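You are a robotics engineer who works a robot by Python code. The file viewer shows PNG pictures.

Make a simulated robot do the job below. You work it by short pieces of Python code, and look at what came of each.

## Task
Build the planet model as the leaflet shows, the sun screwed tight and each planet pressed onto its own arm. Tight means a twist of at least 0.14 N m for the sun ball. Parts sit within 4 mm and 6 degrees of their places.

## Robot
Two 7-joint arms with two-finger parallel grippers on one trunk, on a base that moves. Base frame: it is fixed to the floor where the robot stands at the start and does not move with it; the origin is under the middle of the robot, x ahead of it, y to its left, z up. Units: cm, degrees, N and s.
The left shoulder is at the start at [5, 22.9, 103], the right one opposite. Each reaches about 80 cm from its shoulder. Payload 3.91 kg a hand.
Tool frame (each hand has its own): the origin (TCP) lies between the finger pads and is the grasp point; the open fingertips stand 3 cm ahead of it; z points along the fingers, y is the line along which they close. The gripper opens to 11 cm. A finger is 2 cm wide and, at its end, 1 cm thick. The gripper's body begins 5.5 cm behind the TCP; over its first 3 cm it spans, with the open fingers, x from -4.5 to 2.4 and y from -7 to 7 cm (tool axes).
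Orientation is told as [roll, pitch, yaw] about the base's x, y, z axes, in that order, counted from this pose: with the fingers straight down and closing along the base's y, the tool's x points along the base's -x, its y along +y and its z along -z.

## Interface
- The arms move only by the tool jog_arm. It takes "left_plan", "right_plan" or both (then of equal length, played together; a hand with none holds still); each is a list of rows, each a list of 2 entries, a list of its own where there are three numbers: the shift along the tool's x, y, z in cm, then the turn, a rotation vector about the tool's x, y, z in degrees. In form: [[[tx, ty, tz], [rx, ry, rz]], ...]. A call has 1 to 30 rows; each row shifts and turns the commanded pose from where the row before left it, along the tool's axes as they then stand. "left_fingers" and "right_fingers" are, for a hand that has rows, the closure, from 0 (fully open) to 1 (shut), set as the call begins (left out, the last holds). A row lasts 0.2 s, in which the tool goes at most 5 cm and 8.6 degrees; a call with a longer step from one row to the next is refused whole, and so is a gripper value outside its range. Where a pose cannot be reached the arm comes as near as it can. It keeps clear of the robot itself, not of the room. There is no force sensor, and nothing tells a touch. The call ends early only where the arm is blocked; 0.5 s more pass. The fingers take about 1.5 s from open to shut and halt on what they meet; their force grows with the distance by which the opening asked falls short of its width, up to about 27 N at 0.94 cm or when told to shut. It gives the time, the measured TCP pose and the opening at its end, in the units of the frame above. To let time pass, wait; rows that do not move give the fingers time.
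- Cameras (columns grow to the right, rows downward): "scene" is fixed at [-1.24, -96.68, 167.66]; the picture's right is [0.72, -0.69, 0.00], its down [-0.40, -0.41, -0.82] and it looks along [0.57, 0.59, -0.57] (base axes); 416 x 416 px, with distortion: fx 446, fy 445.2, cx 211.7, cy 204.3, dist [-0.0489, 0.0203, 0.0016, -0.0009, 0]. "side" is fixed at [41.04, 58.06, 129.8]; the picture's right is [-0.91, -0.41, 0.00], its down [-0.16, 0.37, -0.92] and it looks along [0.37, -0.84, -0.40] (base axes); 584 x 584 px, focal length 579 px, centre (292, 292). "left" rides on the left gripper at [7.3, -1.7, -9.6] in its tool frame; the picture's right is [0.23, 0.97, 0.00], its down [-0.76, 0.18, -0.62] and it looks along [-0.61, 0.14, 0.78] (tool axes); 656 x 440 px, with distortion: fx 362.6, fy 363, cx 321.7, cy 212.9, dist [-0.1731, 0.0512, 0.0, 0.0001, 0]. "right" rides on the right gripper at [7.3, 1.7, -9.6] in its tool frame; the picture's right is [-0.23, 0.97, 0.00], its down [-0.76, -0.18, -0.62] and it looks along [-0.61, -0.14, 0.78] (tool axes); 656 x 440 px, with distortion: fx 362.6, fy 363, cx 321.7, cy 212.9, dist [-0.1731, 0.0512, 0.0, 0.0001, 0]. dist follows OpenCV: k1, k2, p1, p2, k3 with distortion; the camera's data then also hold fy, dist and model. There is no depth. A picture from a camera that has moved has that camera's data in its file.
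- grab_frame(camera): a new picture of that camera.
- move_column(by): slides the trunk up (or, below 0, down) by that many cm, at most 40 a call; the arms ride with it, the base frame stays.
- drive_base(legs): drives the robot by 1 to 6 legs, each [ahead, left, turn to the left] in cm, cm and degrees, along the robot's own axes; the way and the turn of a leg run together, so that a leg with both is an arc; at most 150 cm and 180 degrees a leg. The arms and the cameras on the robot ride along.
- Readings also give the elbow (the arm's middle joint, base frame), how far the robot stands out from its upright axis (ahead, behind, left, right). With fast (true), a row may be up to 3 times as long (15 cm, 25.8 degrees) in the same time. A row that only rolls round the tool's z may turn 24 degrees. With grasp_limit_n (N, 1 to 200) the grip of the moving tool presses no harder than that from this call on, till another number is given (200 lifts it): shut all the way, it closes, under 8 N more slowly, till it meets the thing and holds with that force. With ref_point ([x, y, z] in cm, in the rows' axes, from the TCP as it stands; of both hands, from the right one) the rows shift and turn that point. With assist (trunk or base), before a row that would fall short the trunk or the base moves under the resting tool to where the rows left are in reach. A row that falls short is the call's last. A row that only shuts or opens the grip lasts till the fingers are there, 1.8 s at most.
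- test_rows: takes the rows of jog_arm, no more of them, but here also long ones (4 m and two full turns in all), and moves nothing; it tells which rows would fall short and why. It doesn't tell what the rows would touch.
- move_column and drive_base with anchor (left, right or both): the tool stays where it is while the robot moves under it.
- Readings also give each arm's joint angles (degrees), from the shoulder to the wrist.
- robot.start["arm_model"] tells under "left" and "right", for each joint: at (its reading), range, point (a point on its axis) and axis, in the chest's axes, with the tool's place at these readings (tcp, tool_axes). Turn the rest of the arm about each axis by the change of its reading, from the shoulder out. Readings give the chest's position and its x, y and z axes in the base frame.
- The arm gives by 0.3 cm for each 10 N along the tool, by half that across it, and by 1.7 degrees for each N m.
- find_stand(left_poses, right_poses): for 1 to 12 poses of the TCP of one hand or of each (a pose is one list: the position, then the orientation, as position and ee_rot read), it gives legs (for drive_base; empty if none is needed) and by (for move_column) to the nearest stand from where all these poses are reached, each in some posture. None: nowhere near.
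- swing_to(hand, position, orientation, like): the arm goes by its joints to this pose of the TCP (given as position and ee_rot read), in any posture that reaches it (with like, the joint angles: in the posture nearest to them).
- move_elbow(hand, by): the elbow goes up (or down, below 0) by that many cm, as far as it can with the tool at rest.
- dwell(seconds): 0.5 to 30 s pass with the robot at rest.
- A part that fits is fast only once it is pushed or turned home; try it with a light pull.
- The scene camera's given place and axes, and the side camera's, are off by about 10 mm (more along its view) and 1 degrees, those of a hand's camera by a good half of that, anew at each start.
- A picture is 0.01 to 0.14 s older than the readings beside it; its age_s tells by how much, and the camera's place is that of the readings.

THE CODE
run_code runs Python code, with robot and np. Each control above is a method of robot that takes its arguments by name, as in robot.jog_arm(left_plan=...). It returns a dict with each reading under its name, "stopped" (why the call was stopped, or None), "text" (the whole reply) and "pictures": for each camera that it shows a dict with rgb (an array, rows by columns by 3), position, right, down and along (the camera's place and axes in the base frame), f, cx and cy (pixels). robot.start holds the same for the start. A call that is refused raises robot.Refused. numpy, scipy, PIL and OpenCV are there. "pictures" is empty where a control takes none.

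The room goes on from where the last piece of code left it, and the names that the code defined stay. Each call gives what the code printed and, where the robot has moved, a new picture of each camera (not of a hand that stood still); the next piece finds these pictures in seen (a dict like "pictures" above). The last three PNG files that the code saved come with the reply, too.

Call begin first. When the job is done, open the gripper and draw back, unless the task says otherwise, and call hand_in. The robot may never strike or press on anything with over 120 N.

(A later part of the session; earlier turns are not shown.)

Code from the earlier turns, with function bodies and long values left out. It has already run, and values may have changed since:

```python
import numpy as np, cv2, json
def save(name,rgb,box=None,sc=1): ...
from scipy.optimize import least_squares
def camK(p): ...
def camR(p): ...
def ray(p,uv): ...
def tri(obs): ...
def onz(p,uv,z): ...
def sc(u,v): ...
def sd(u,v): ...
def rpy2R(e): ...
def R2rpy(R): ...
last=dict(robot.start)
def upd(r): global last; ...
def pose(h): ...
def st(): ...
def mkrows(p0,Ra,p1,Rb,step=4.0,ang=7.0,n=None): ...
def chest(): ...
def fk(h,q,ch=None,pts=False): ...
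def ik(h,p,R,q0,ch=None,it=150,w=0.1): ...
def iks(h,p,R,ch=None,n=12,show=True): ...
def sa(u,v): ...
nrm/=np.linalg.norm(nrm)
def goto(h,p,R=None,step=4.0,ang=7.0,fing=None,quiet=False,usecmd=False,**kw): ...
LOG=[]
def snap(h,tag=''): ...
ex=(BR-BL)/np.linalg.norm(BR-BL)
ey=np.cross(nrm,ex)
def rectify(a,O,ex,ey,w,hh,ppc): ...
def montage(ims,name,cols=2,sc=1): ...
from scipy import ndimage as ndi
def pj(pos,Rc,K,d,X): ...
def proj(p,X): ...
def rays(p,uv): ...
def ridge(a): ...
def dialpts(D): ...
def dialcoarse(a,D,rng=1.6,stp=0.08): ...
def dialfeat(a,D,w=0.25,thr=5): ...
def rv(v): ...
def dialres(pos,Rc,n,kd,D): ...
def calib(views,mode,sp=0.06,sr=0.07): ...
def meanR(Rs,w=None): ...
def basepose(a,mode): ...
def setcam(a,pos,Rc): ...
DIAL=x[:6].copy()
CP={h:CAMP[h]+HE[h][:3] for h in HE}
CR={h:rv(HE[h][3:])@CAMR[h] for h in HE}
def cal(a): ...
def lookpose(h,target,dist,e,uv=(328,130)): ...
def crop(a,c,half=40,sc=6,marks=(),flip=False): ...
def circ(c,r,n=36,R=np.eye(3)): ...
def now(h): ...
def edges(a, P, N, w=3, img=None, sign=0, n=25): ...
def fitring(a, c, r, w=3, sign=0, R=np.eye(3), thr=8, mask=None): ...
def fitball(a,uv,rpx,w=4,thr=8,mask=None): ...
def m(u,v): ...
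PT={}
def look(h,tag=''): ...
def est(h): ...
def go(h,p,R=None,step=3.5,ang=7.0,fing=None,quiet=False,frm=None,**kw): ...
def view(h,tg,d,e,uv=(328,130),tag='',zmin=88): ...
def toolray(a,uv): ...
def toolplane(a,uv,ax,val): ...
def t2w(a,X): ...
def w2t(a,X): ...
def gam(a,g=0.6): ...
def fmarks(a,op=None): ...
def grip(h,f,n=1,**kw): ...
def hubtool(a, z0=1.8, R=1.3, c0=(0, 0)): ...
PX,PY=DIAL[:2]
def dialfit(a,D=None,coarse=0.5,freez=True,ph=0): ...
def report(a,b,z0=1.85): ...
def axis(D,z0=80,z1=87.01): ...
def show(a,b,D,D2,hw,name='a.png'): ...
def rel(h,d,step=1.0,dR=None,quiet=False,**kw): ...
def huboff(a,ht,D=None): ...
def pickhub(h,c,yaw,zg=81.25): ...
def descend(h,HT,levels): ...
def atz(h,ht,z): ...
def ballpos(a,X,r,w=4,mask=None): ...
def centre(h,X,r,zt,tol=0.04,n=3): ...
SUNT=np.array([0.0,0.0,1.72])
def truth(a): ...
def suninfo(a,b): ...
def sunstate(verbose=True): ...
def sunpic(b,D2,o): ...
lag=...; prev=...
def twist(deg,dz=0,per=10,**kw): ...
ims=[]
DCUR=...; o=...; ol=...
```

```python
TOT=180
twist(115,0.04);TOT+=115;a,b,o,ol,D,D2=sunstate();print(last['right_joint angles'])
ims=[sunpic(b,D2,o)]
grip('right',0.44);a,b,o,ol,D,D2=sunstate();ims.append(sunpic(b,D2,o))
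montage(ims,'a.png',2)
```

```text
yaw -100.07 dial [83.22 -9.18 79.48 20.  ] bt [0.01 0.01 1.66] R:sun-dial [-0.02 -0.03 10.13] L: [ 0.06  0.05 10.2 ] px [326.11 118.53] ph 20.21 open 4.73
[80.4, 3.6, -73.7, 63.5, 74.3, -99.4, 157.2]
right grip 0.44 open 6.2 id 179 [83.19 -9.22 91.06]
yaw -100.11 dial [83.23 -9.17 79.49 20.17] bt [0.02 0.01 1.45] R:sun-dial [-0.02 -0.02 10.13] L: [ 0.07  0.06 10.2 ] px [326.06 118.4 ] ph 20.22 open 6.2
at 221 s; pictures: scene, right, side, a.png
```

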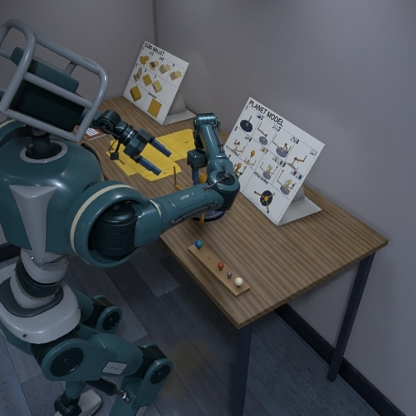

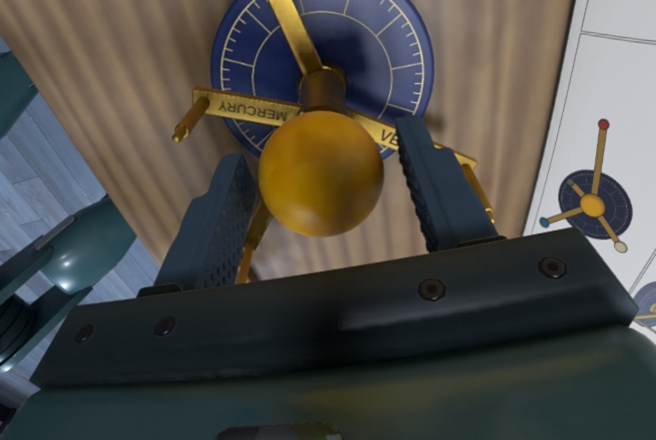

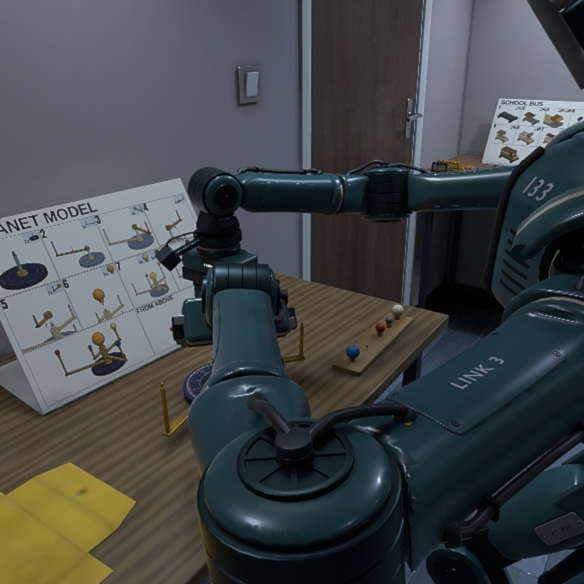

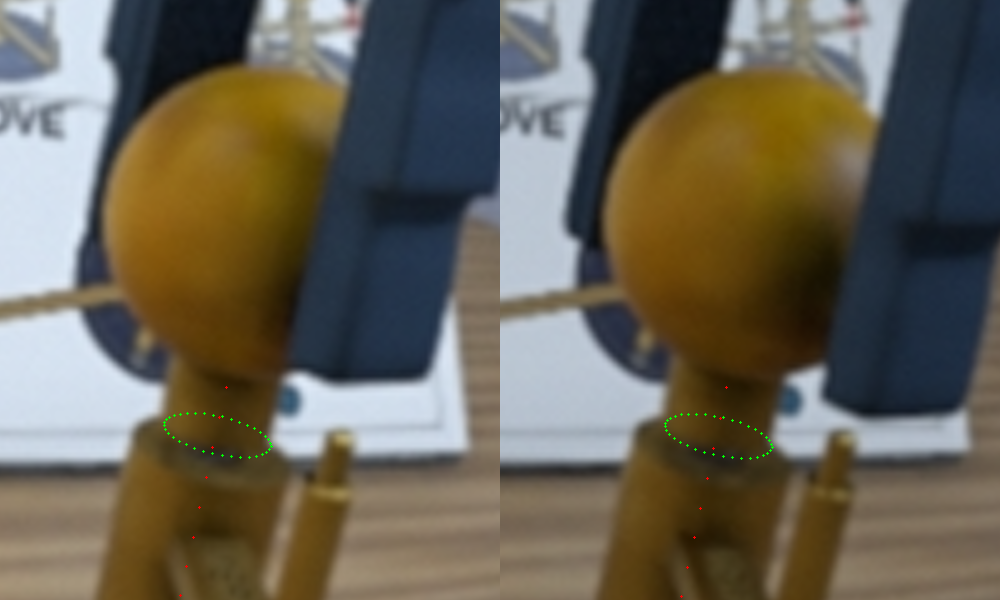

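```python
def regrip(back,force=10):
    if last['right_opening']<5.5: grip('right',0.44)
    a=look('right');X,uv,e=ballpos(a,t2w(a,SUNT),2.4);rel('right',[0,0,1.75-w2t(a,X)[2]],0.3,quiet=True)
    twist(-back,0,per=20)
    a=look('right');X,uv,e=ballpos(a,t2w(a,SUNT),2.4);bt=w2t(a,X);print('before grip',bt,R2rpy(a['TR']))
    if np.hypot(*bt[:2])>0.07:
        d=a['TR']@np.array([bt[0],bt[1],0]);a=rel('right',d*0.8,0.3,quiet=True)
    grip('right',1.0,grasp_limit_n=force)
def stroke(total,chunk,pitch=0.13):
    global TOT,DCUR
    ph0=None
    a,b,o,ol,D,D2=sunstate();ph0=D2[3]
    for k in range(int(round(total/chunk))):
        twist(chunk,pitch*chunk/360);TOT+=chunk;print(TOT,end=' ');a,b,o,ol,D,D2=sunstate();DCUR=D.copy()
        if abs(D2[3]-ph0)>1.0 or abs(D[3]-ph0)>1.0: print('BASE TURNED');break
    return a,b,o,ol,D,D2
regrip(300)
a,b,o,ol,D,D2=stroke(300,75)
save('a.png',sunpic(b,D2,o),None,1.5)
```

```text
before grip [-0.07  0.06  1.77] [   0.04   -0.27 -159.75]
right grip 1.0 open 4.66 id 186 [83.26 -9.14 91.39]
yaw -160.04 dial [83.26 -9.15 79.48 20.04] bt [-0.02  0.01  1.79] R:sun-dial [-0.03 -0.01 10.12] L: [ 0.03  0.03 10.22] px [325.33 118.86] ph 20.20 open 4.66
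370 yaw 124.72 dial [83.24 -9.1  79.54 19.95] bt [-0.02  0.01  1.78] R:sun-dial [ 0.01  0.02 10.11] L: [ 0.05  0.04 10.15] px [325.68 118.15] ph 20.29 open 4.66
445 yaw 50.00 dial [83.23 -9.17 79.49 20.13] bt [-0.03  0.01  1.81] R:sun-dial [ 0.03  0.02 10.07] L: [ 0.03  0.03 10.13] px [325.4  117.76] ph 20.28 open 4.66
520 yaw -25.13 dial [83.31 -9.09 79.49 19.9 ] bt [-0.05 -0.01  1.86] R:sun-dial [ 0.04 -0.06 10.01] L: [-0.02 -0.02 10.14] px [324.43 117.91] ph 20.30 open 4.66
595 yaw -100.51 dial [83.32 -9.12 79.48 20.1 ] bt [-0.03  0.    1.81] R:sun-dial [-0.03 -0.03 10.04] L: [ 0.06  0.05 10.11] px [326.05 117.89] ph 20.31 open 4.66
at 235 s; pictures: scene, right, side, a.png
```

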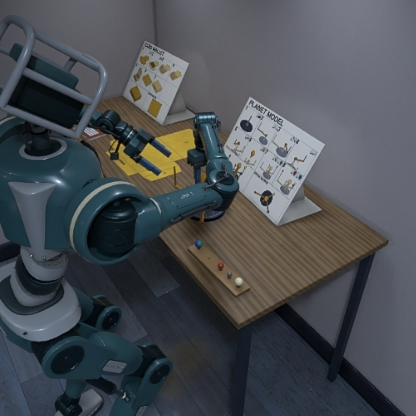

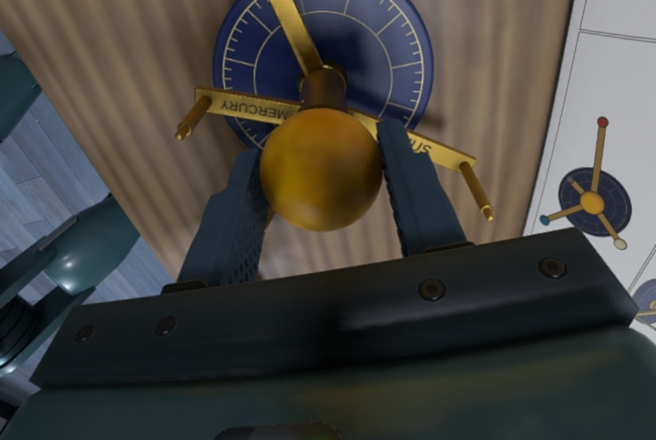

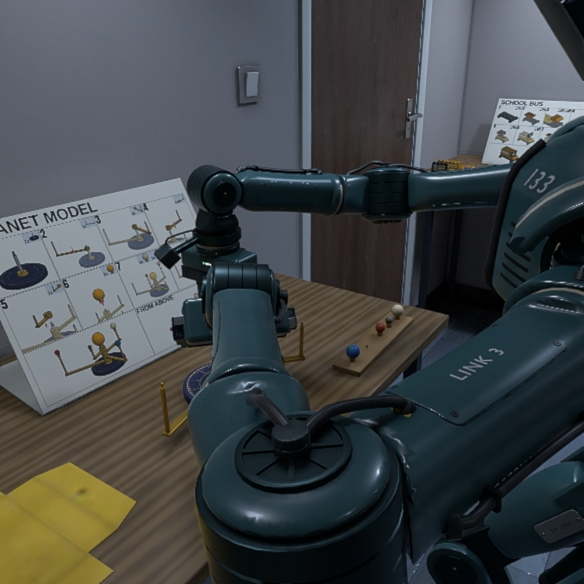

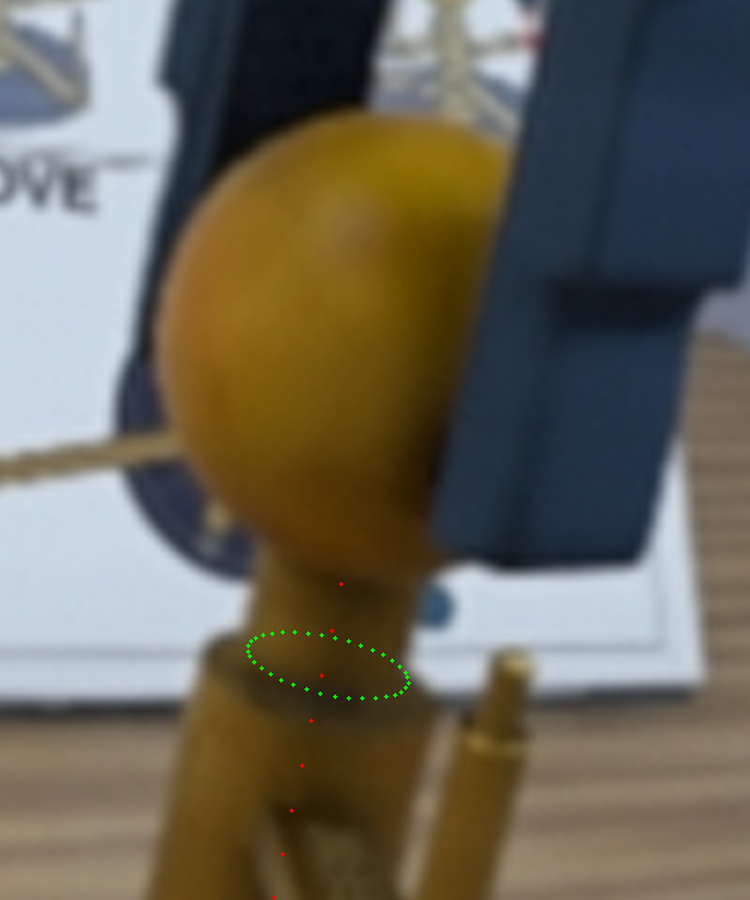

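```python
regrip(300)
a,b,o,ol,D,D2=stroke(300,50,0.11);st()
save('a.png',sunpic(b,D2,o),None,1.5)
```

```text
right grip 0.44 open 6.16 id 197 [83.36 -9.19 91.34]
before grip [-0.02 -0.03  1.67] [   0.13   -0.07 -159.98]
right grip 1.0 open 4.69 id 201 [83.31 -9.13 91.24]
yaw -159.90 dial [83.3  -9.16 79.48 20.13] bt [-0.04  0.01  1.69] R:sun-dial [-0.02 -0.   10.06] L: [ 0.06  0.05 10.14] px [326.01 117.88] ph 20.24 open 4.69
645 yaw 149.77 dial [83.3  -9.26 79.46 20.05] bt [-0.04  0.01  1.7 ] R:sun-dial [-0.02  0.03 10.03] L: [-0.01 -0.01 10.1 ] px [324.91 117.24] ph 20.31 open 4.69
695 yaw 100.00 dial [83.2  -9.14 79.49 20.03] bt [-0.05  0.01  1.7 ] R:sun-dial [ 0.02  0.02 10.03] L: [ 0.06  0.05 10.07] px [326.12 117.38] ph 20.29 open 4.69
745 yaw 49.69 dial [83.21 -9.13 79.54 20.08] bt [-0.05  0.01  1.72] R:sun-dial [ 0.03  0.   10.  ] L: [ 0.04  0.03 10.03] px [325.55 116.78] ph 20.35 open 4.69
795 yaw -0.06 dial [83.31 -9.06 79.48 20.03] bt [-0.08 -0.01  1.77] R:sun-dial [ 0.06 -0.04  9.93] L: [-0.04 -0.04 10.14] px [324.88 115.74] ph 19.77 open 4.69
845 yaw -50.00 dial [83.27 -9.1  79.48 20.14] bt [-0.07 -0.    1.76] R:sun-dial [ 0.03 -0.05  9.94] L: [ 0.04  0.03 10.03] px [325.84 116.26] ph 20.25 open 4.69
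895 yaw -100.32 dial [83.32 -9.17 79.44 20.05] bt [-0.05  0.01  1.73] R:sun-dial [-0.02 -0.03  9.96] L: [ 0.09  0.07 10.02] px [326.35 116.75] ph 20.32 open 4.69
left [73.95, 3.35, 96.28] [-1.4, -53.7, -54.0] open 10.99 q [82.2, 67.9, -88.6, 127.0, -101.0, 33.7, -172.6] elb [48.42, 40.47, 109.31]
right [83.34, -9.17, 91.15] [-0.2, 0.2, -100.4] open 4.69 q [78.5, 3.2, -71.7, 63.4, 71.8, -100.1, 156.9] elb [65.43, -32.71, 105.44]
t 250.7 base [29.94, -9.97, 0.1] chest [29.88, -10.05, 110.99] [-32.9, 17.4] [59.4, 29.5, 57.0, 29.7]
at 251 s; pictures: scene, side, a.png
```

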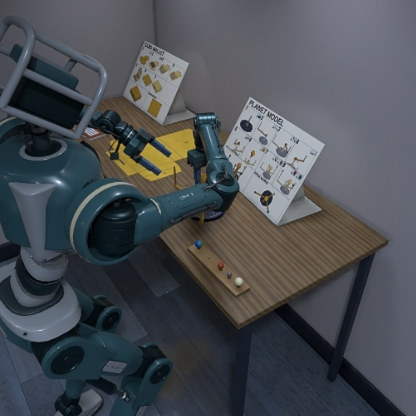

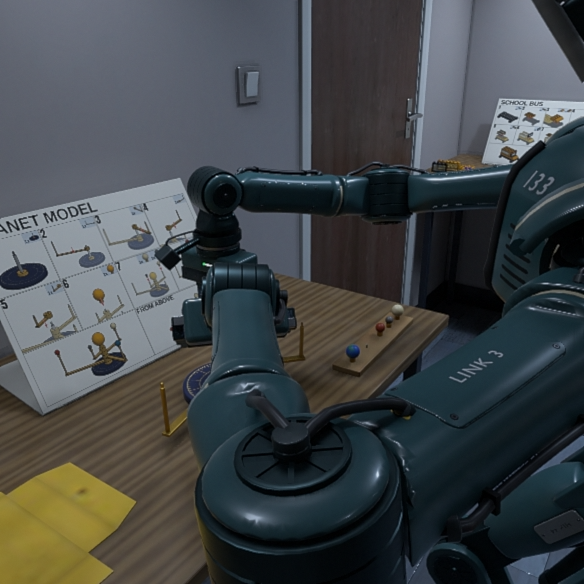

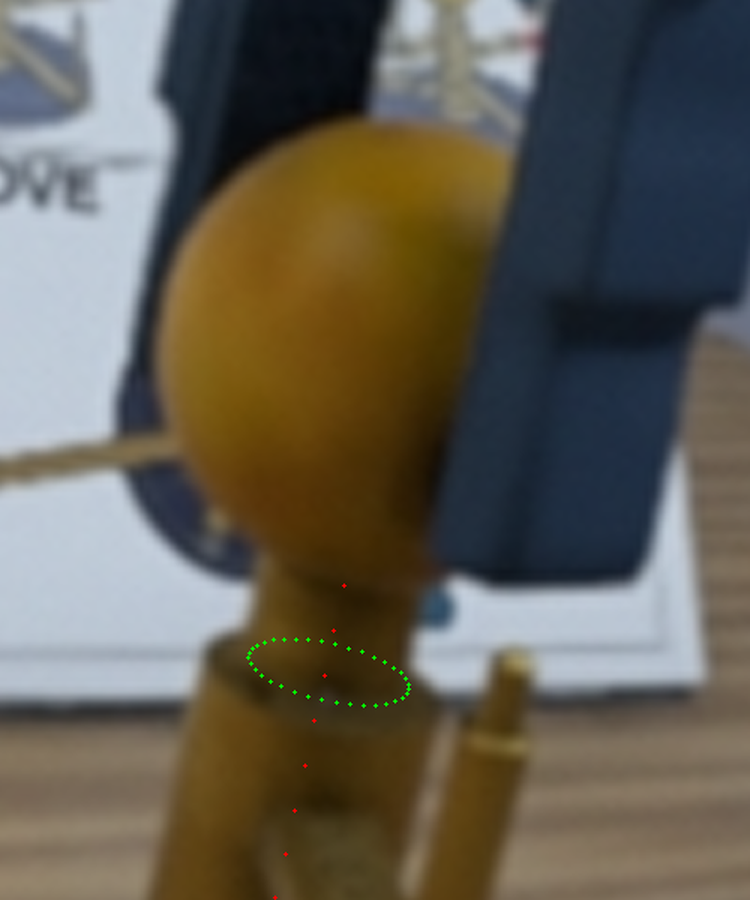

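```python
regrip(300)
n0=len(LOG)
a,b,o,ol,D,D2=stroke(300,25,0.11)
def chroma(a,c=(321,171),hf=64):
    g=ndi.gaussian_filter(a['rgb'].astype(float),(1.5,1.5,0))[c[1]-hf:c[1]+hf,c[0]-hf:c[0]+hf]
    r=(g[...,1]-g[...,2])/(g[...,0]-g[...,2]+1e-3);m=np.median(r[30:-30,30:-30])
    return np.repeat(np.clip(128+(r-m)*1400,0,255)[...,None],3,2).astype(np.uint8)
montage([chroma(x) for x in LOG[n0:] if x['cam']=='right'],'a.png',5,2)
```

```text
right grip 0.44 open 6.2 id 216 [83.26 -9.34 91.27]
before grip [ 0.01 -0.02  1.68] [   0.11   -0.1  -160.14]
right grip 1.0 open 4.73 id 220 [83.33 -9.09 91.11]
yaw -160.10 dial [83.32 -9.12 79.45 20.06] bt [-0.03  0.01  1.69] R:sun-dial [-0.02  0.    9.97] L: [ 0.08  0.07 10.04] px [326.64 116.88] ph 20.30 open 4.73
920 yaw 174.80 dial [83.28 -9.16 79.45 19.91] bt [-0.03  0.01  1.7 ] R:sun-dial [-0.02  0.01  9.95] L: [-0.03 -0.03 10.05] px [324.88 116.34] ph 20.21 open 4.72
945 yaw 149.96 dial [83.24 -9.17 79.49 20.07] bt [-0.03  0.01  1.7 ] R:sun-dial [-0.01  0.02  9.95] L: [-0.02 -0.01 10.01] px [325.11 116.09] ph 20.26 open 4.72
970 yaw 124.89 dial [83.28 -9.09 79.52 20.09] bt [-0.03  0.01  1.7 ] R:sun-dial [-0.01  0.02  9.94] L: [0.05 0.04 9.98] px [326.19 115.95] ph 20.26 open 4.72
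995 yaw 100.01 dial [83.22 -9.17 79.46 20.07] bt [-0.03  0.01  1.7 ] R:sun-dial [0.01 0.03 9.94] L: [ 0.05  0.04 10.  ] px [326.4  116.51] ph 20.31 open 4.72
1020 yaw 74.90 dial [83.27 -9.13 79.48 20.03] bt [-0.04  0.01  1.71] R:sun-dial [0.02 0.01 9.92] L: [ 0.08  0.07 10.  ] px [326.88 116.16] ph 20.28 open 4.7
1045 yaw 49.94 dial [83.29 -9.07 79.51 20.07] bt [-0.04  0.01  1.72] R:sun-dial [ 0.03 -0.    9.91] L: [0.03 0.03 9.97] px [326.33 114.94] ph 20.09 open 4.7
1070 yaw 24.81 dial [83.27 -9.1  79.5  20.03] bt [-0.05  0.01  1.73] R:sun-dial [0.04 0.01 9.89] L: [0.05 0.05 9.99] px [326.09 116.11] ph 20.29 open 4.7
1095 yaw -0.20 dial [83.28 -9.12 79.52 20.04] bt [-0.06 -0.01  1.78] R:sun-dial [ 0.06 -0.03  9.84] L: [-0.02 -0.02  9.98] px [324.71 116.08] ph 20.36 open 4.7
1120 yaw -24.99 dial [83.29 -9.1  79.5  20.  ] bt [-0.06 -0.01  1.77] R:sun-dial [ 0.03 -0.06  9.84] L: [-0.03 -0.02  9.98] px [325.03 115.48] ph 20.23 open 4.68
1145 yaw -50.19 dial [83.28 -9.11 79.58 20.11] bt [-0.06 -0.    1.75] R:sun-dial [ 0.02 -0.05  9.85] L: [0.04 0.03 9.94] px [326.05 115.23] ph 20.26 open 4.72
1170 yaw -74.94 dial [83.3  -9.09 79.52 20.19] bt [-0.04  0.01  1.73] R:sun-dial [-0.   -0.04  9.87] L: [0.06 0.05 9.95] px [326.67 115.8 ] ph 20.26 open 4.72
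1195 yaw -99.97 dial [83.34 -9.14 79.46 20.04] bt [-0.04  0.01  1.72] R:sun-dial [-0.04 -0.03  9.88] L: [0.07 0.06 9.92] px [326.58 115.37] ph 20.26 open 4.72
at 269 s; pictures: scene, side, a.png
```

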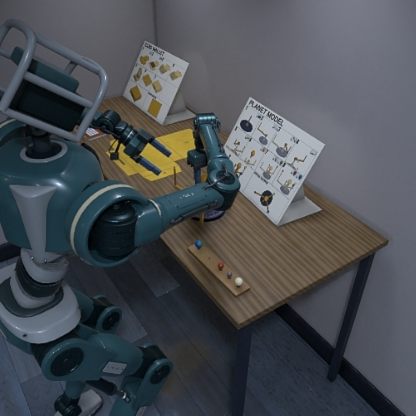

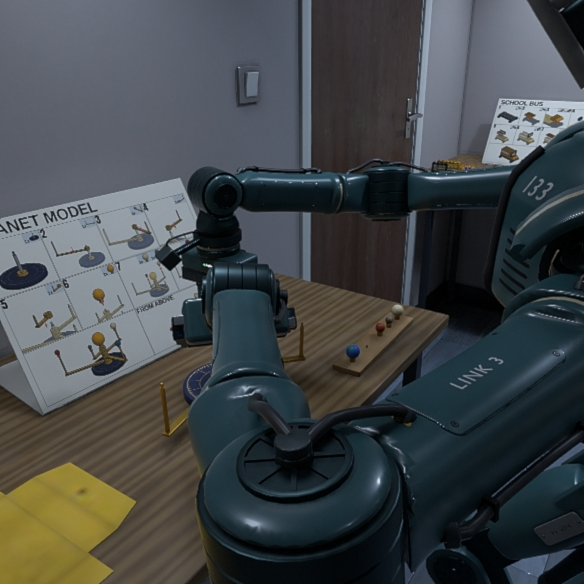

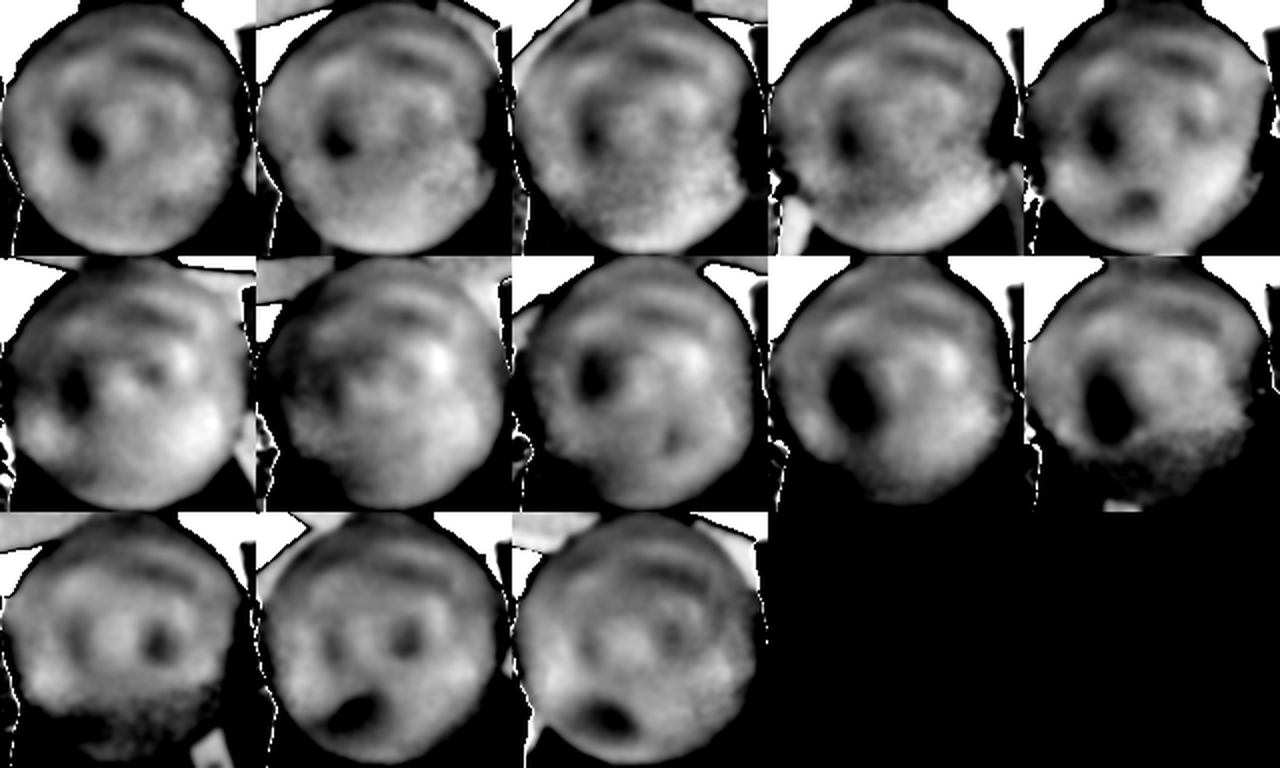

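```python
regrip(300)
n0=len(LOG)
a,b,o,ol,D,D2=stroke(300,15,0.11)
montage([chroma(x) for x in LOG[n0:] if x['cam']=='right'],'a.png',6,1.6)
save('b.png',sunpic(b,D2,o),None,1.5)
```

```text
right grip 0.44 open 6.22 id 247 [83.26 -9.13 91.19]
before grip [-0.04  0.03  1.59] [   0.18   -0.19 -159.9 ]
right grip 1.0 open 4.67 id 251 [83.23 -9.21 91.01]
yaw -159.90 dial [83.24 -9.23 79.48 20.09] bt [-0.01  0.02  1.63] R:sun-dial [-0.01  0.    9.9 ] L: [0.06 0.05 9.96] px [326.37 115.75] ph 20.27 open 4.67
1210 yaw -174.97 dial [83.18 -9.23 79.47 19.98] bt [-0.01  0.01  1.65] R:sun-dial [-0.02  0.01  9.88] L: [-0.06 -0.05  9.96] px [324.33 115.37] ph 20.29 open 4.67
1225 yaw 169.95 dial [83.21 -9.24 79.5  20.07] bt [-0.01  0.01  1.64] R:sun-dial [-0.01  0.01  9.87] L: [-0.02 -0.02  9.94] px [325.08 115.24] ph 20.30 open 4.67
1240 yaw 154.83 dial [83.25 -9.2  79.47 20.07] bt [-0.01  0.01  1.65] R:sun-dial [-0.01  0.02  9.87] L: [-0.02 -0.01  9.92] px [325.22 115.13] ph 20.35 open 4.67
1255 yaw 140.25 dial [83.2  -9.17 79.45 20.11] bt [-0.01  0.01  1.65] R:sun-dial [-0.    0.02  9.86] L: [0.02 0.02 9.9 ] px [325.74 115.04] ph 20.36 open 4.67
1270 yaw 125.05 dial [83.25 -9.21 79.44 20.04] bt [-0.01  0.01  1.65] R:sun-dial [-0.    0.02  9.86] L: [0.05 0.04 9.89] px [326.26 115.02] ph 20.35 open 4.67
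1285 yaw 109.90 dial [83.2  -9.21 79.47 20.13] bt [-0.01  0.01  1.65] R:sun-dial [0.01 0.03 9.85] L: [0.06 0.06 9.88] px [326.54 114.97] ph 20.31 open 4.67
1300 yaw 95.27 dial [83.21 -9.21 79.46 20.14] bt [-0.02  0.01  1.66] R:sun-dial [0.01 0.03 9.84] L: [0.07 0.06 9.89] px [326.74 114.91] ph 20.34 open 4.67
1315 yaw 80.06 dial [83.19 -9.19 79.43 20.16] bt [-0.02  0.01  1.66] R:sun-dial [0.02 0.02 9.83] L: [0.08 0.07 9.89] px [327.   115.15] ph 20.34 open 4.67
1330 yaw 64.77 dial [83.24 -9.18 79.5  20.13] bt [-0.02  0.01  1.66] R:sun-dial [0.02 0.   9.84] L: [-0.05 -0.04  9.89] px [325.11 114.79] ph 20.26 open 4.67
1345 yaw 50.02 dial [83.17 -9.19 79.49 20.01] bt [-0.02  0.01  1.66] R:sun-dial [0.04 0.01 9.83] L: [0.04 0.03 9.88] px [326.14 114.69] ph 20.29 open 4.67
1360 yaw 34.95 dial [83.18 -9.16 79.49 20.06] bt [-0.02  0.01  1.67] R:sun-dial [ 0.04 -0.    9.83] L: [0.02 0.02 9.9 ] px [325.64 114.82] ph 20.28 open 4.67
1375 yaw 19.76 dial [83.21 -9.14 79.49 20.01] bt [-0.02  0.01  1.65] R:sun-dial [ 0.04 -0.02  9.84] L: [0.06 0.05 9.92] px [326.2  115.52] ph 20.30 open 4.67
1390 yaw 5.08 dial [83.24 -9.2  79.49 19.99] bt [-0.04 -0.01  1.72] R:sun-dial [ 0.05 -0.03  9.76] L: [-0.06 -0.05  9.91] px [324.69 114.71] ph 20.32 open 4.67
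1405 yaw -9.93 dial [83.21 -9.17 79.48 20.03] bt [-0.04  0.    1.71] R:sun-dial [ 0.05 -0.02  9.77] L: [-0.02 -0.02  9.89] px [325.15 114.6 ] ph 20.26 open 4.67
1420 yaw -24.92 dial [83.3  -9.15 79.5  20.05] bt [-0.05 -0.01  1.72] R:sun-dial [ 0.03 -0.05  9.75] L: [-0.03 -0.03  9.9 ] px [325.17 114.63] ph 20.23 open 4.67
1435 yaw -39.84 dial [83.27 -9.17 79.49 20.01] bt [-0.04 -0.01  1.72] R:sun-dial [ 0.02 -0.06  9.76] L: [0.01 0.01 9.88] px [325.71 114.61] ph 20.28 open 4.71
1450 yaw -54.53 dial [83.29 -9.15 79.51 20.1 ] bt [ 0.05 -0.01  1.76] R:sun-dial [ 0.01 -0.05  9.78] L: [0.04 0.03 9.86] px [326.47 114.51] ph 20.24 open 4.72
1465 yaw -69.60 dial [83.35 -9.16 79.51 20.06] bt [-0.07  0.01  1.79] R:sun-dial [-0.01 -0.06  9.78] L: [0.06 0.05 9.85] px [326.29 114.69] ph 20.20 open 4.72
1480 yaw -84.71 dial [83.32 -9.14 79.5  20.04] bt [0.03 0.01 1.76] R:sun-dial [-0.02 -0.03  9.81] L: [0.05 0.05 9.86] px [326.81 114.45] ph 20.18 open 4.65
1495 yaw -99.56 dial [83.31 -9.22 79.5  20.05] bt [0.03 0.01 1.79] R:sun-dial [-0.03 -0.03  9.8 ] L: [0.06 0.05 9.87] px [326.9  114.59] ph 20.18 open 4.75
at 290 s; pictures: scene, side, a.png, b.png
```

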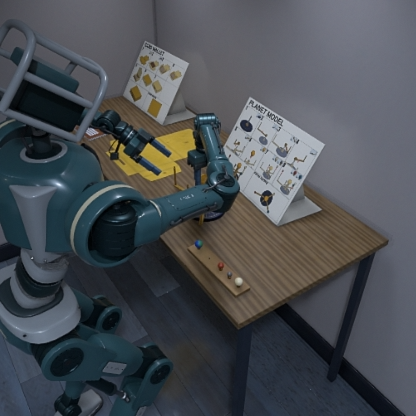

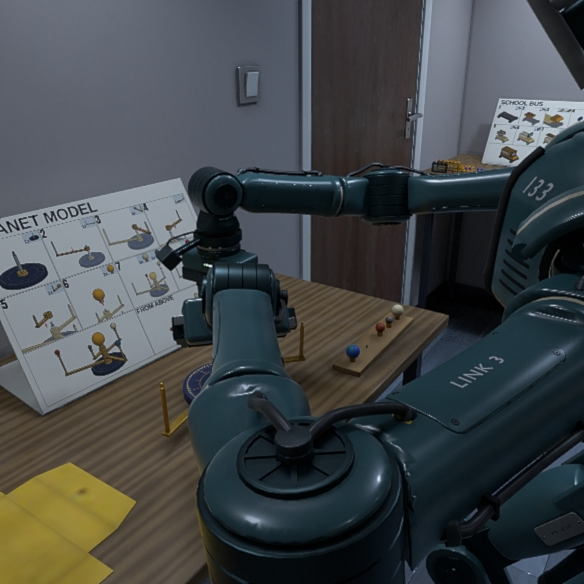

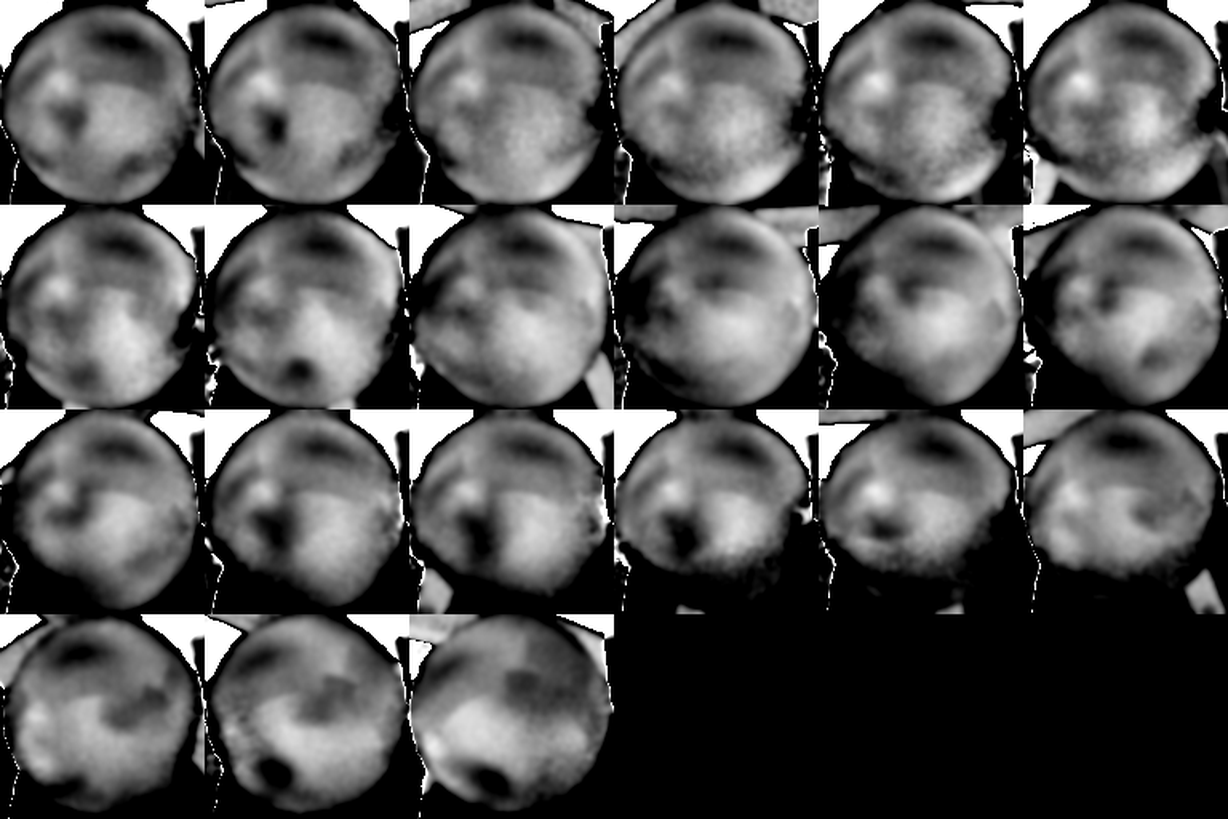

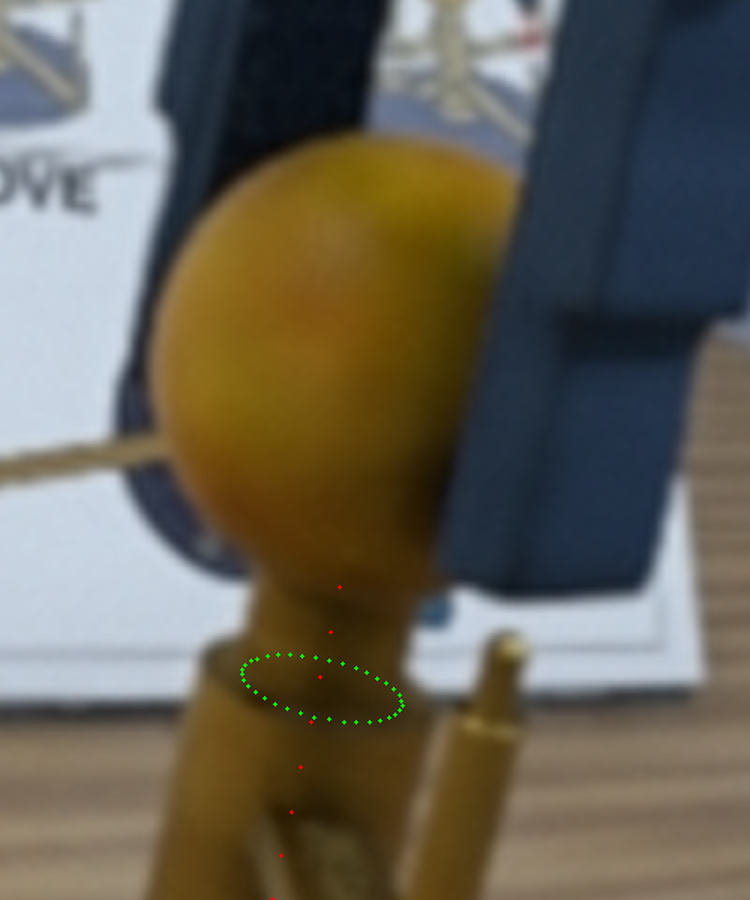

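```python
def camrel(a,ref):
    # hand pose of picture a from the dial, dial taken as fitted in picture ref; yaw difference
    out=[]
    for x in(ref,a):
        y=setcam(x,ref['position'],camR(ref));D,n,e=dialfit(y,DCUR,coarse=0.3);out.append(D[:4])
    return out[1]-out[0]
def flowpose(ref,a):
    # rigid motion of the hand between two pictures, from tracked points on the table and leaflet
    g0=cv2.cvtColor(ref['rgb'].astype(np.uint8),cv2.COLOR_RGB2GRAY);g1=cv2.cvtColor(a['rgb'].astype(np.uint8),cv2.COLOR_RGB2GRAY)
    D=dialfit(ref,DCUR,coarse=0.3)[0];X=[]
    for j in range(12):
        t=np.radians(D[3]+30*j)
        for r in(D[4],D[5]): X.append(D[:3]+r*np.array([np.cos(t),np.sin(t),0]))
    X=np.array(X);uv=proj(ref,X);ok=(uv[:,1]>8)&(uv[:,1]<112);X=X[ok];uv=uv[ok]
    pts=cv2.goodFeaturesToTrack(g0[:215],200,0.03,8)[:,0];Y=[];U=[]
    for u in pts:
        o,v=ray(ref,u);P=o+v*((LB-o)@nrm)/(v@nrm);s,t=(P-LB)@ex,(P-LB)@ey
        if -40<s<-0.5 and 0.5<t<28 and (v@nrm)<0 and not(130<u[0]<490 and u[1]>105): Y.append(P);U.append(u)
    if Y: X=np.r_[X,Y];uv=np.r_[uv,U]
    u1,stt,err=cv2.calcOpticalFlowPyrLK(g0,g1,uv.astype(np.float32)[:,None],None,winSize=(13,13),maxLevel=2);u1=u1[:,0]
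    K,d=camK(ref)
    def f(x):
        Rt=ref['TR']@rv(x[3:]);p=ref['TP']+ref['TR']@x[:3]
        return np.r_[(pj(p+Rt@CP['right'],Rt@CR['right'],K,d,X)-u1).ravel()/0.1,x[:3]/0.2,x[3:]/np.array([0.2,0.2,2])]
    s=least_squares(f,np.zeros(6),loss='cauchy');return s.x,len(X),np.median(np.abs(s.fun))*0.1
LB=PT['leafBR'].copy()
a0=look('right');a1=grip('right',0.44)
np.set_printoptions(precision=3);print(camrel(a1,a0),flowpose(a0,a1));np.set_printoptions(precision=2)
```

```text
right grip 0.44 open 6.22 id 295 [83.27 -9.24 91.05]
[-0.008 -0.001 -0.008  0.562] (array([ 0.012,  0.01 , -0.006,  0.021, -0.045,  0.562]), 26, np.float64(0.040851105238893126))
at 291 s; pictures: scene, right, side
```

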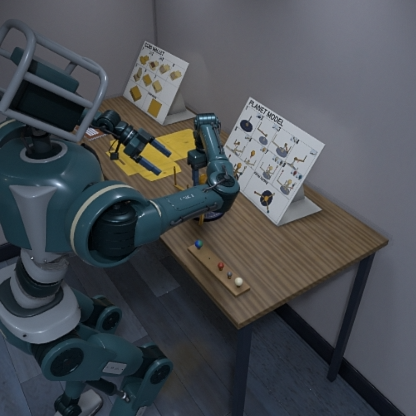

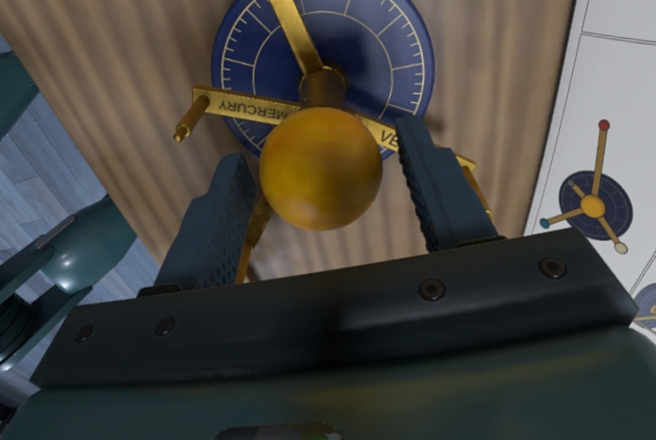

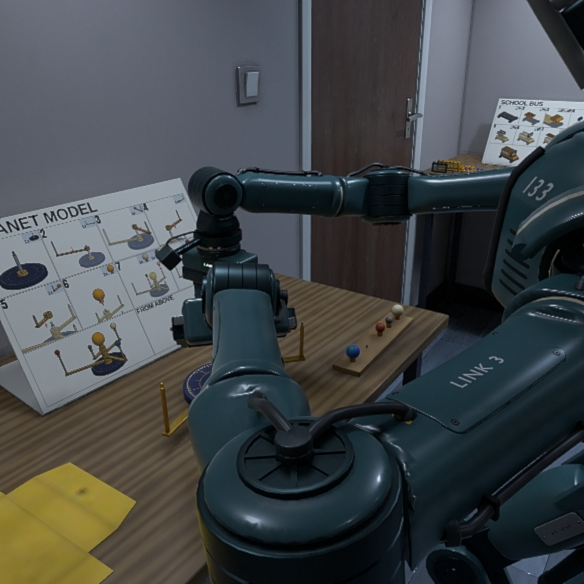

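```python
np.set_printoptions(precision=3)
for i in(179,197,216,247):
    j=max(k for k in range(i) if LOG[k]['cam']=='right');print(j,i,LOG[j]['open'],LOG[i]['open'],camrel(LOG[i],LOG[j]),flowpose(LOG[j],LOG[i])[0])
np.set_printoptions(precision=2)
a=rel('right',[0,0,8],2)
b=look('left');save('a.png',crop(b,DIAL[:3]+[0,0,8],(110,70),6,[],flip=True))
```

```text
177 179 4.73 6.2 [0.004 0.018 0.212 0.2  ] [-0.022 -0.001  0.211  0.009  0.024  0.238]
195 197 4.66 6.16 [-0.102  0.089 -0.116 -0.39 ] [-0.052  0.118 -0.114  0.016 -0.078 -0.365]
214 216 4.69 6.2 [ 0.003  0.166 -0.152 -0.14 ] [-0.165  0.015 -0.151 -0.064  0.024 -0.158]
245 247 4.72 6.22 [-0.027  0.02  -0.127  0.212] [-0.018  0.024 -0.124 -0.031  0.014  0.195]
right id 296 [83.29 -9.23 99.04] [  -0.18    0.22 -100.05] err [ 0.02  0.01 -0.01] open 6.22 q [  87.    2.  -67.   61.   76. -108.  156.]
at 292 s; pictures: scene, right, side, a.png
```

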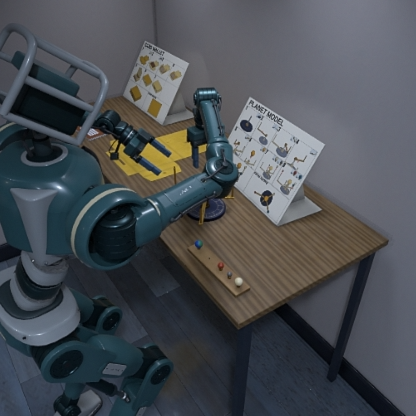

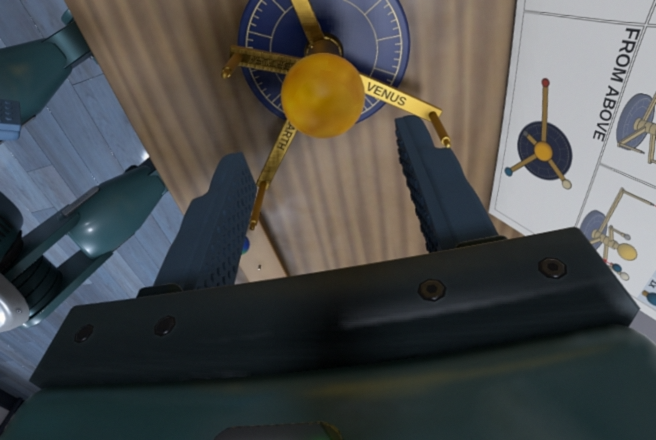

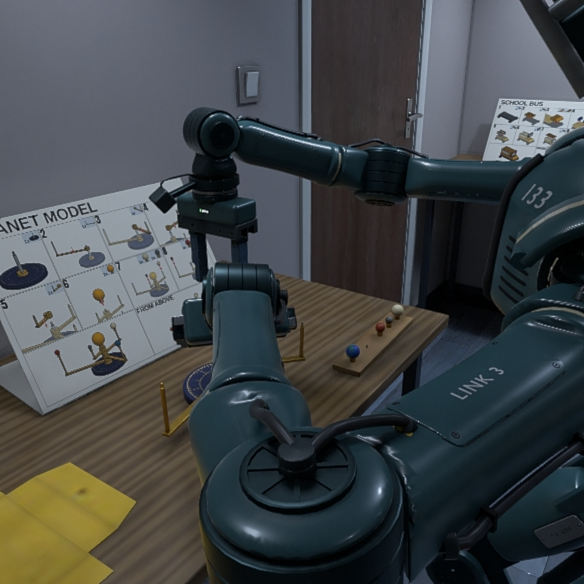

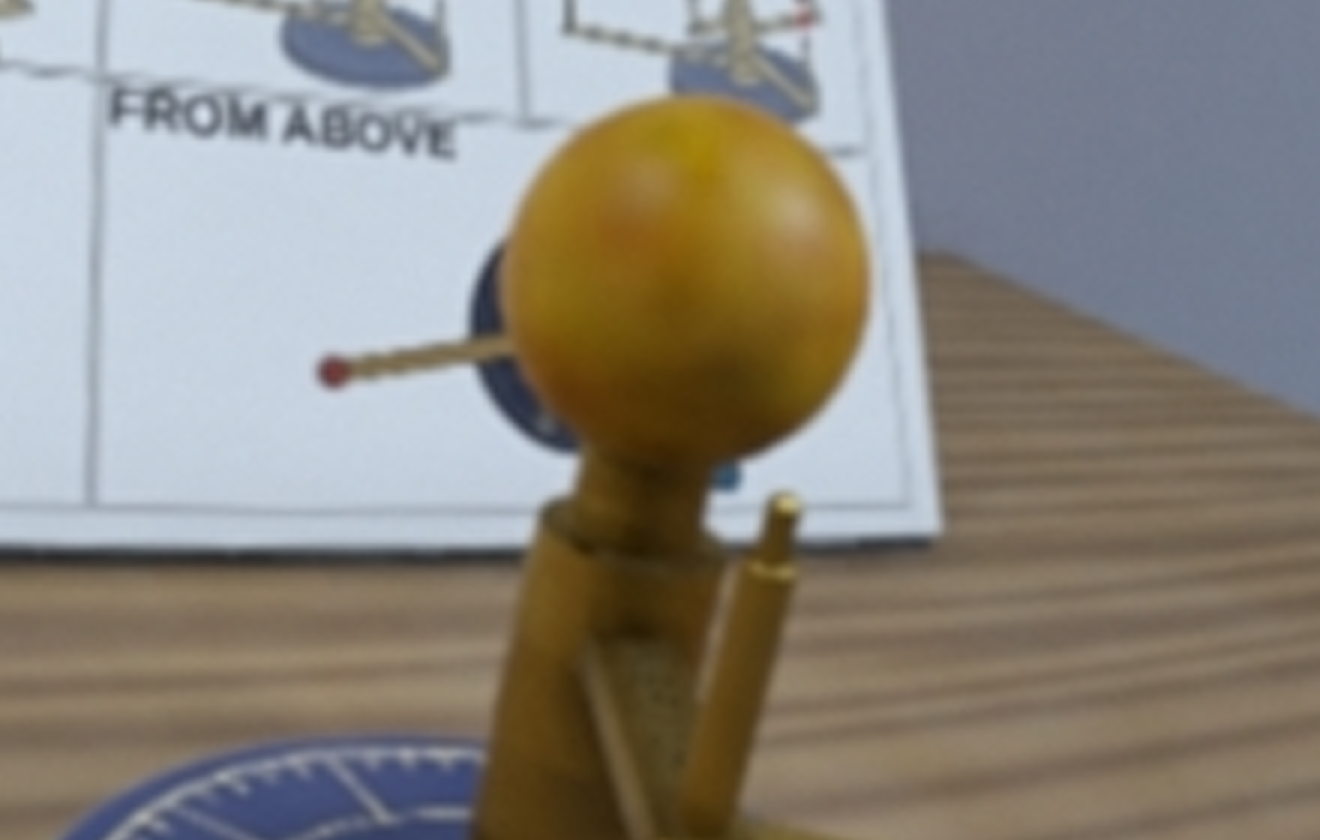

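```python
go('right',[PX+0.05,PY,97],[0,0,0],ang=8)
a=go('right',[PX+0.05,PY,91.6],[0,0,0],step=1.5)
a,X=centre('right',DIAL[:3]+[0,0,9.8],2.4,2.2,tol=0.07,n=2)
aa=grip('right',1.0,grasp_limit_n=10)
def zinfo(a):
    D,n,e=dialfit(a,DCUR,coarse=0.3);X,uv,e2=ballpos(a,D[:3]+[0,0,9.8],2.4);return a['TP'][2]-D[2],w2t(a,X)
z0,bt0=zinfo(aa);print(z0,bt0)
for k in range(6):
    upd(robot.jog_arm(right_plan=[[[0,0,0.075],[0,0,0]]]*2));a=look('right');z,bt=zinfo(a);print('cmd %.2f'%(0.15*(k+1)),'moved %.3f'%(z0-z),bt)
    if z0-z>0.25: break
a1=grip('right',0.44);print('after release moved %.3f'%(z0-zinfo(a1)[0]));print(flowpose(a,a1))
```

```text
right id 298 [83.17 -9.08 96.86] [-0.07 -0.15  0.16] err [-0.09  0.06 -0.14] open 6.22 q [  88.    3.  -74.   62.   81. -103.   58.]
right id 299 [83.38 -9.17 91.6 ] [-0.02 -0.21 -0.03] err [ 0.11 -0.03  0.  ] open 6.22 q [ 83.   4. -76.  63.  78. -99.  57.]
ball in tool [0.1  0.01 2.41] 0.28
ball in tool [ 0.05 -0.03  2.27] 0.26
right grip 1.0 open 4.6 id 302 [83.36 -9.19 91.48]
11.990324130613885 [ 0.02 -0.01  2.33]
cmd 0.15 moved -0.000 [ 0.05 -0.01  2.25]
cmd 0.30 moved 0.010 [ 0.03 -0.02  2.3 ]
cmd 0.45 moved 0.019 [ 0.05 -0.01  2.25]
cmd 0.60 moved 0.126 [ 0.02 -0.01  2.14]
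cmd 0.75 moved 0.322 [ 0.01 -0.01  1.94]
right grip 0.44 open 6.13 id 308 [83.24 -9.15 90.61]
after release moved 0.861
(array([ 0.04,  0.04,  0.55,  0.12,  0.03, -0.06]), 11, np.float64(0.0614545144391117))
at 302 s; pictures: scene, right, side
```

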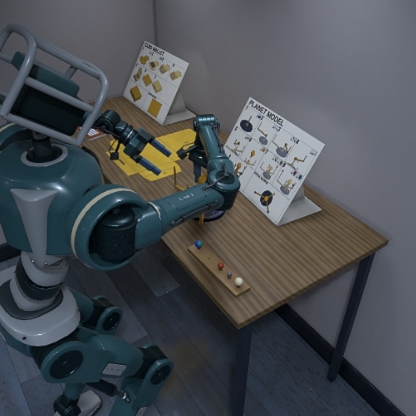

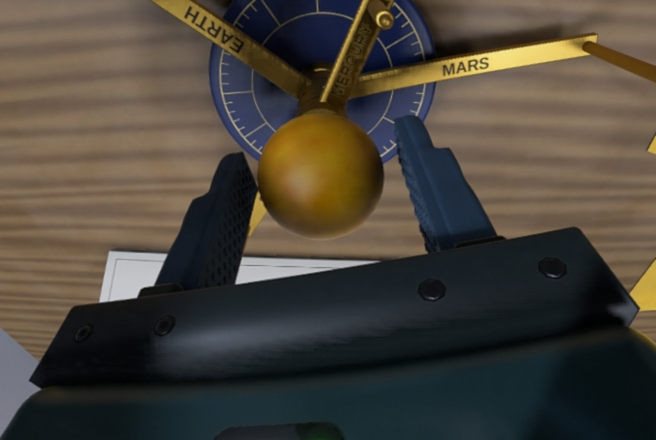

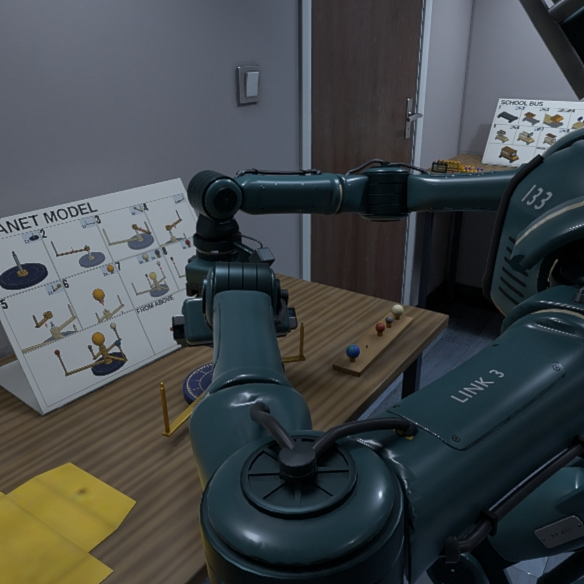

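```python
def refine(a,D=None):
    # shift the picture's camera so that its dial agrees with DIAL
    Df,n,e=dialfit(a,DIAL if D is None else D,coarse=0.4)
    if n<40: print('few dial points',a['id'],n);return a
    d=Df[:3]-DIAL[:3];b=setcam(a,a['position']-d,camR(a));b['TP']=a['TP']-d;b['dshift']=d;b['dph']=Df[3]-DIAL[3];return b
rel('right',[0,0,9],2)
grip('right',0.0)
go('left',[68,14,103],[0,-30,-40])
VS=[]
for tg,d,e,uv in [([81,-7,85],32,[0,-12,10],(330,120)),([81,-7,85],32,[0,-12,80],(330,130)),([81,-9,85],32,[0,-5,-50],(330,120)),([80,-12,85],30,[0,-20,50],(330,120))]:
    a=view('right',tg,d,e,uv,zmin=97)
    if a: VS.append(refine(a))
montage([v['rgb'][:290] for v in VS],'a.png',2,1.2)
```

```text
right id 309 [83.34 -9.14 99.56] [-0.18 -0.18  0.17] err [ 0.1   0.01 -0.05] open 6.13 q [  90.    2.  -71.   60.   80. -107.   57.]
right grip 0.0 open 10.96 id 310 [83.36 -9.16 99.55]
left id 312 [ 68.07  14.2  102.93] [ -0.08 -30.4  -39.86] err [ 0.07  0.2  -0.07] open 10.99 q [  99.   79.  -78.  132.  -82.   75. -165.]
right id 314 [ 71.6   -8.06 102.24] [  0.15 -11.83   9.74] err [ 0.06 -0.07  0.06] open 10.96 q [  98.   12.  -77.   99.   89. -100.   77.]
right id 315 [ 78.27 -16.69 101.65] [  0.42 -12.02  80.07] err [-0.14  0.15 -0.03] open 10.96 q [ 93.  26. -71.  89.  96. -99. -16.]
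right id 316 [ 76.87  -2.91 103.23] [  0.14  -5.41 -50.5 ] err [0.06 0.04 0.03] open 10.96 q [ 105.   -4.  -83.   65.   96. -104.  121.]
right id 317 [ 72.98 -19.63  99.23] [ -0.16 -20.28  50.64] err [ 0.06  0.01 -0.03] open 10.96 q [ 94.  42. -77. 115.  92. -85.  23.]
at 318 s; pictures: scene, right, left, side, a.png
```

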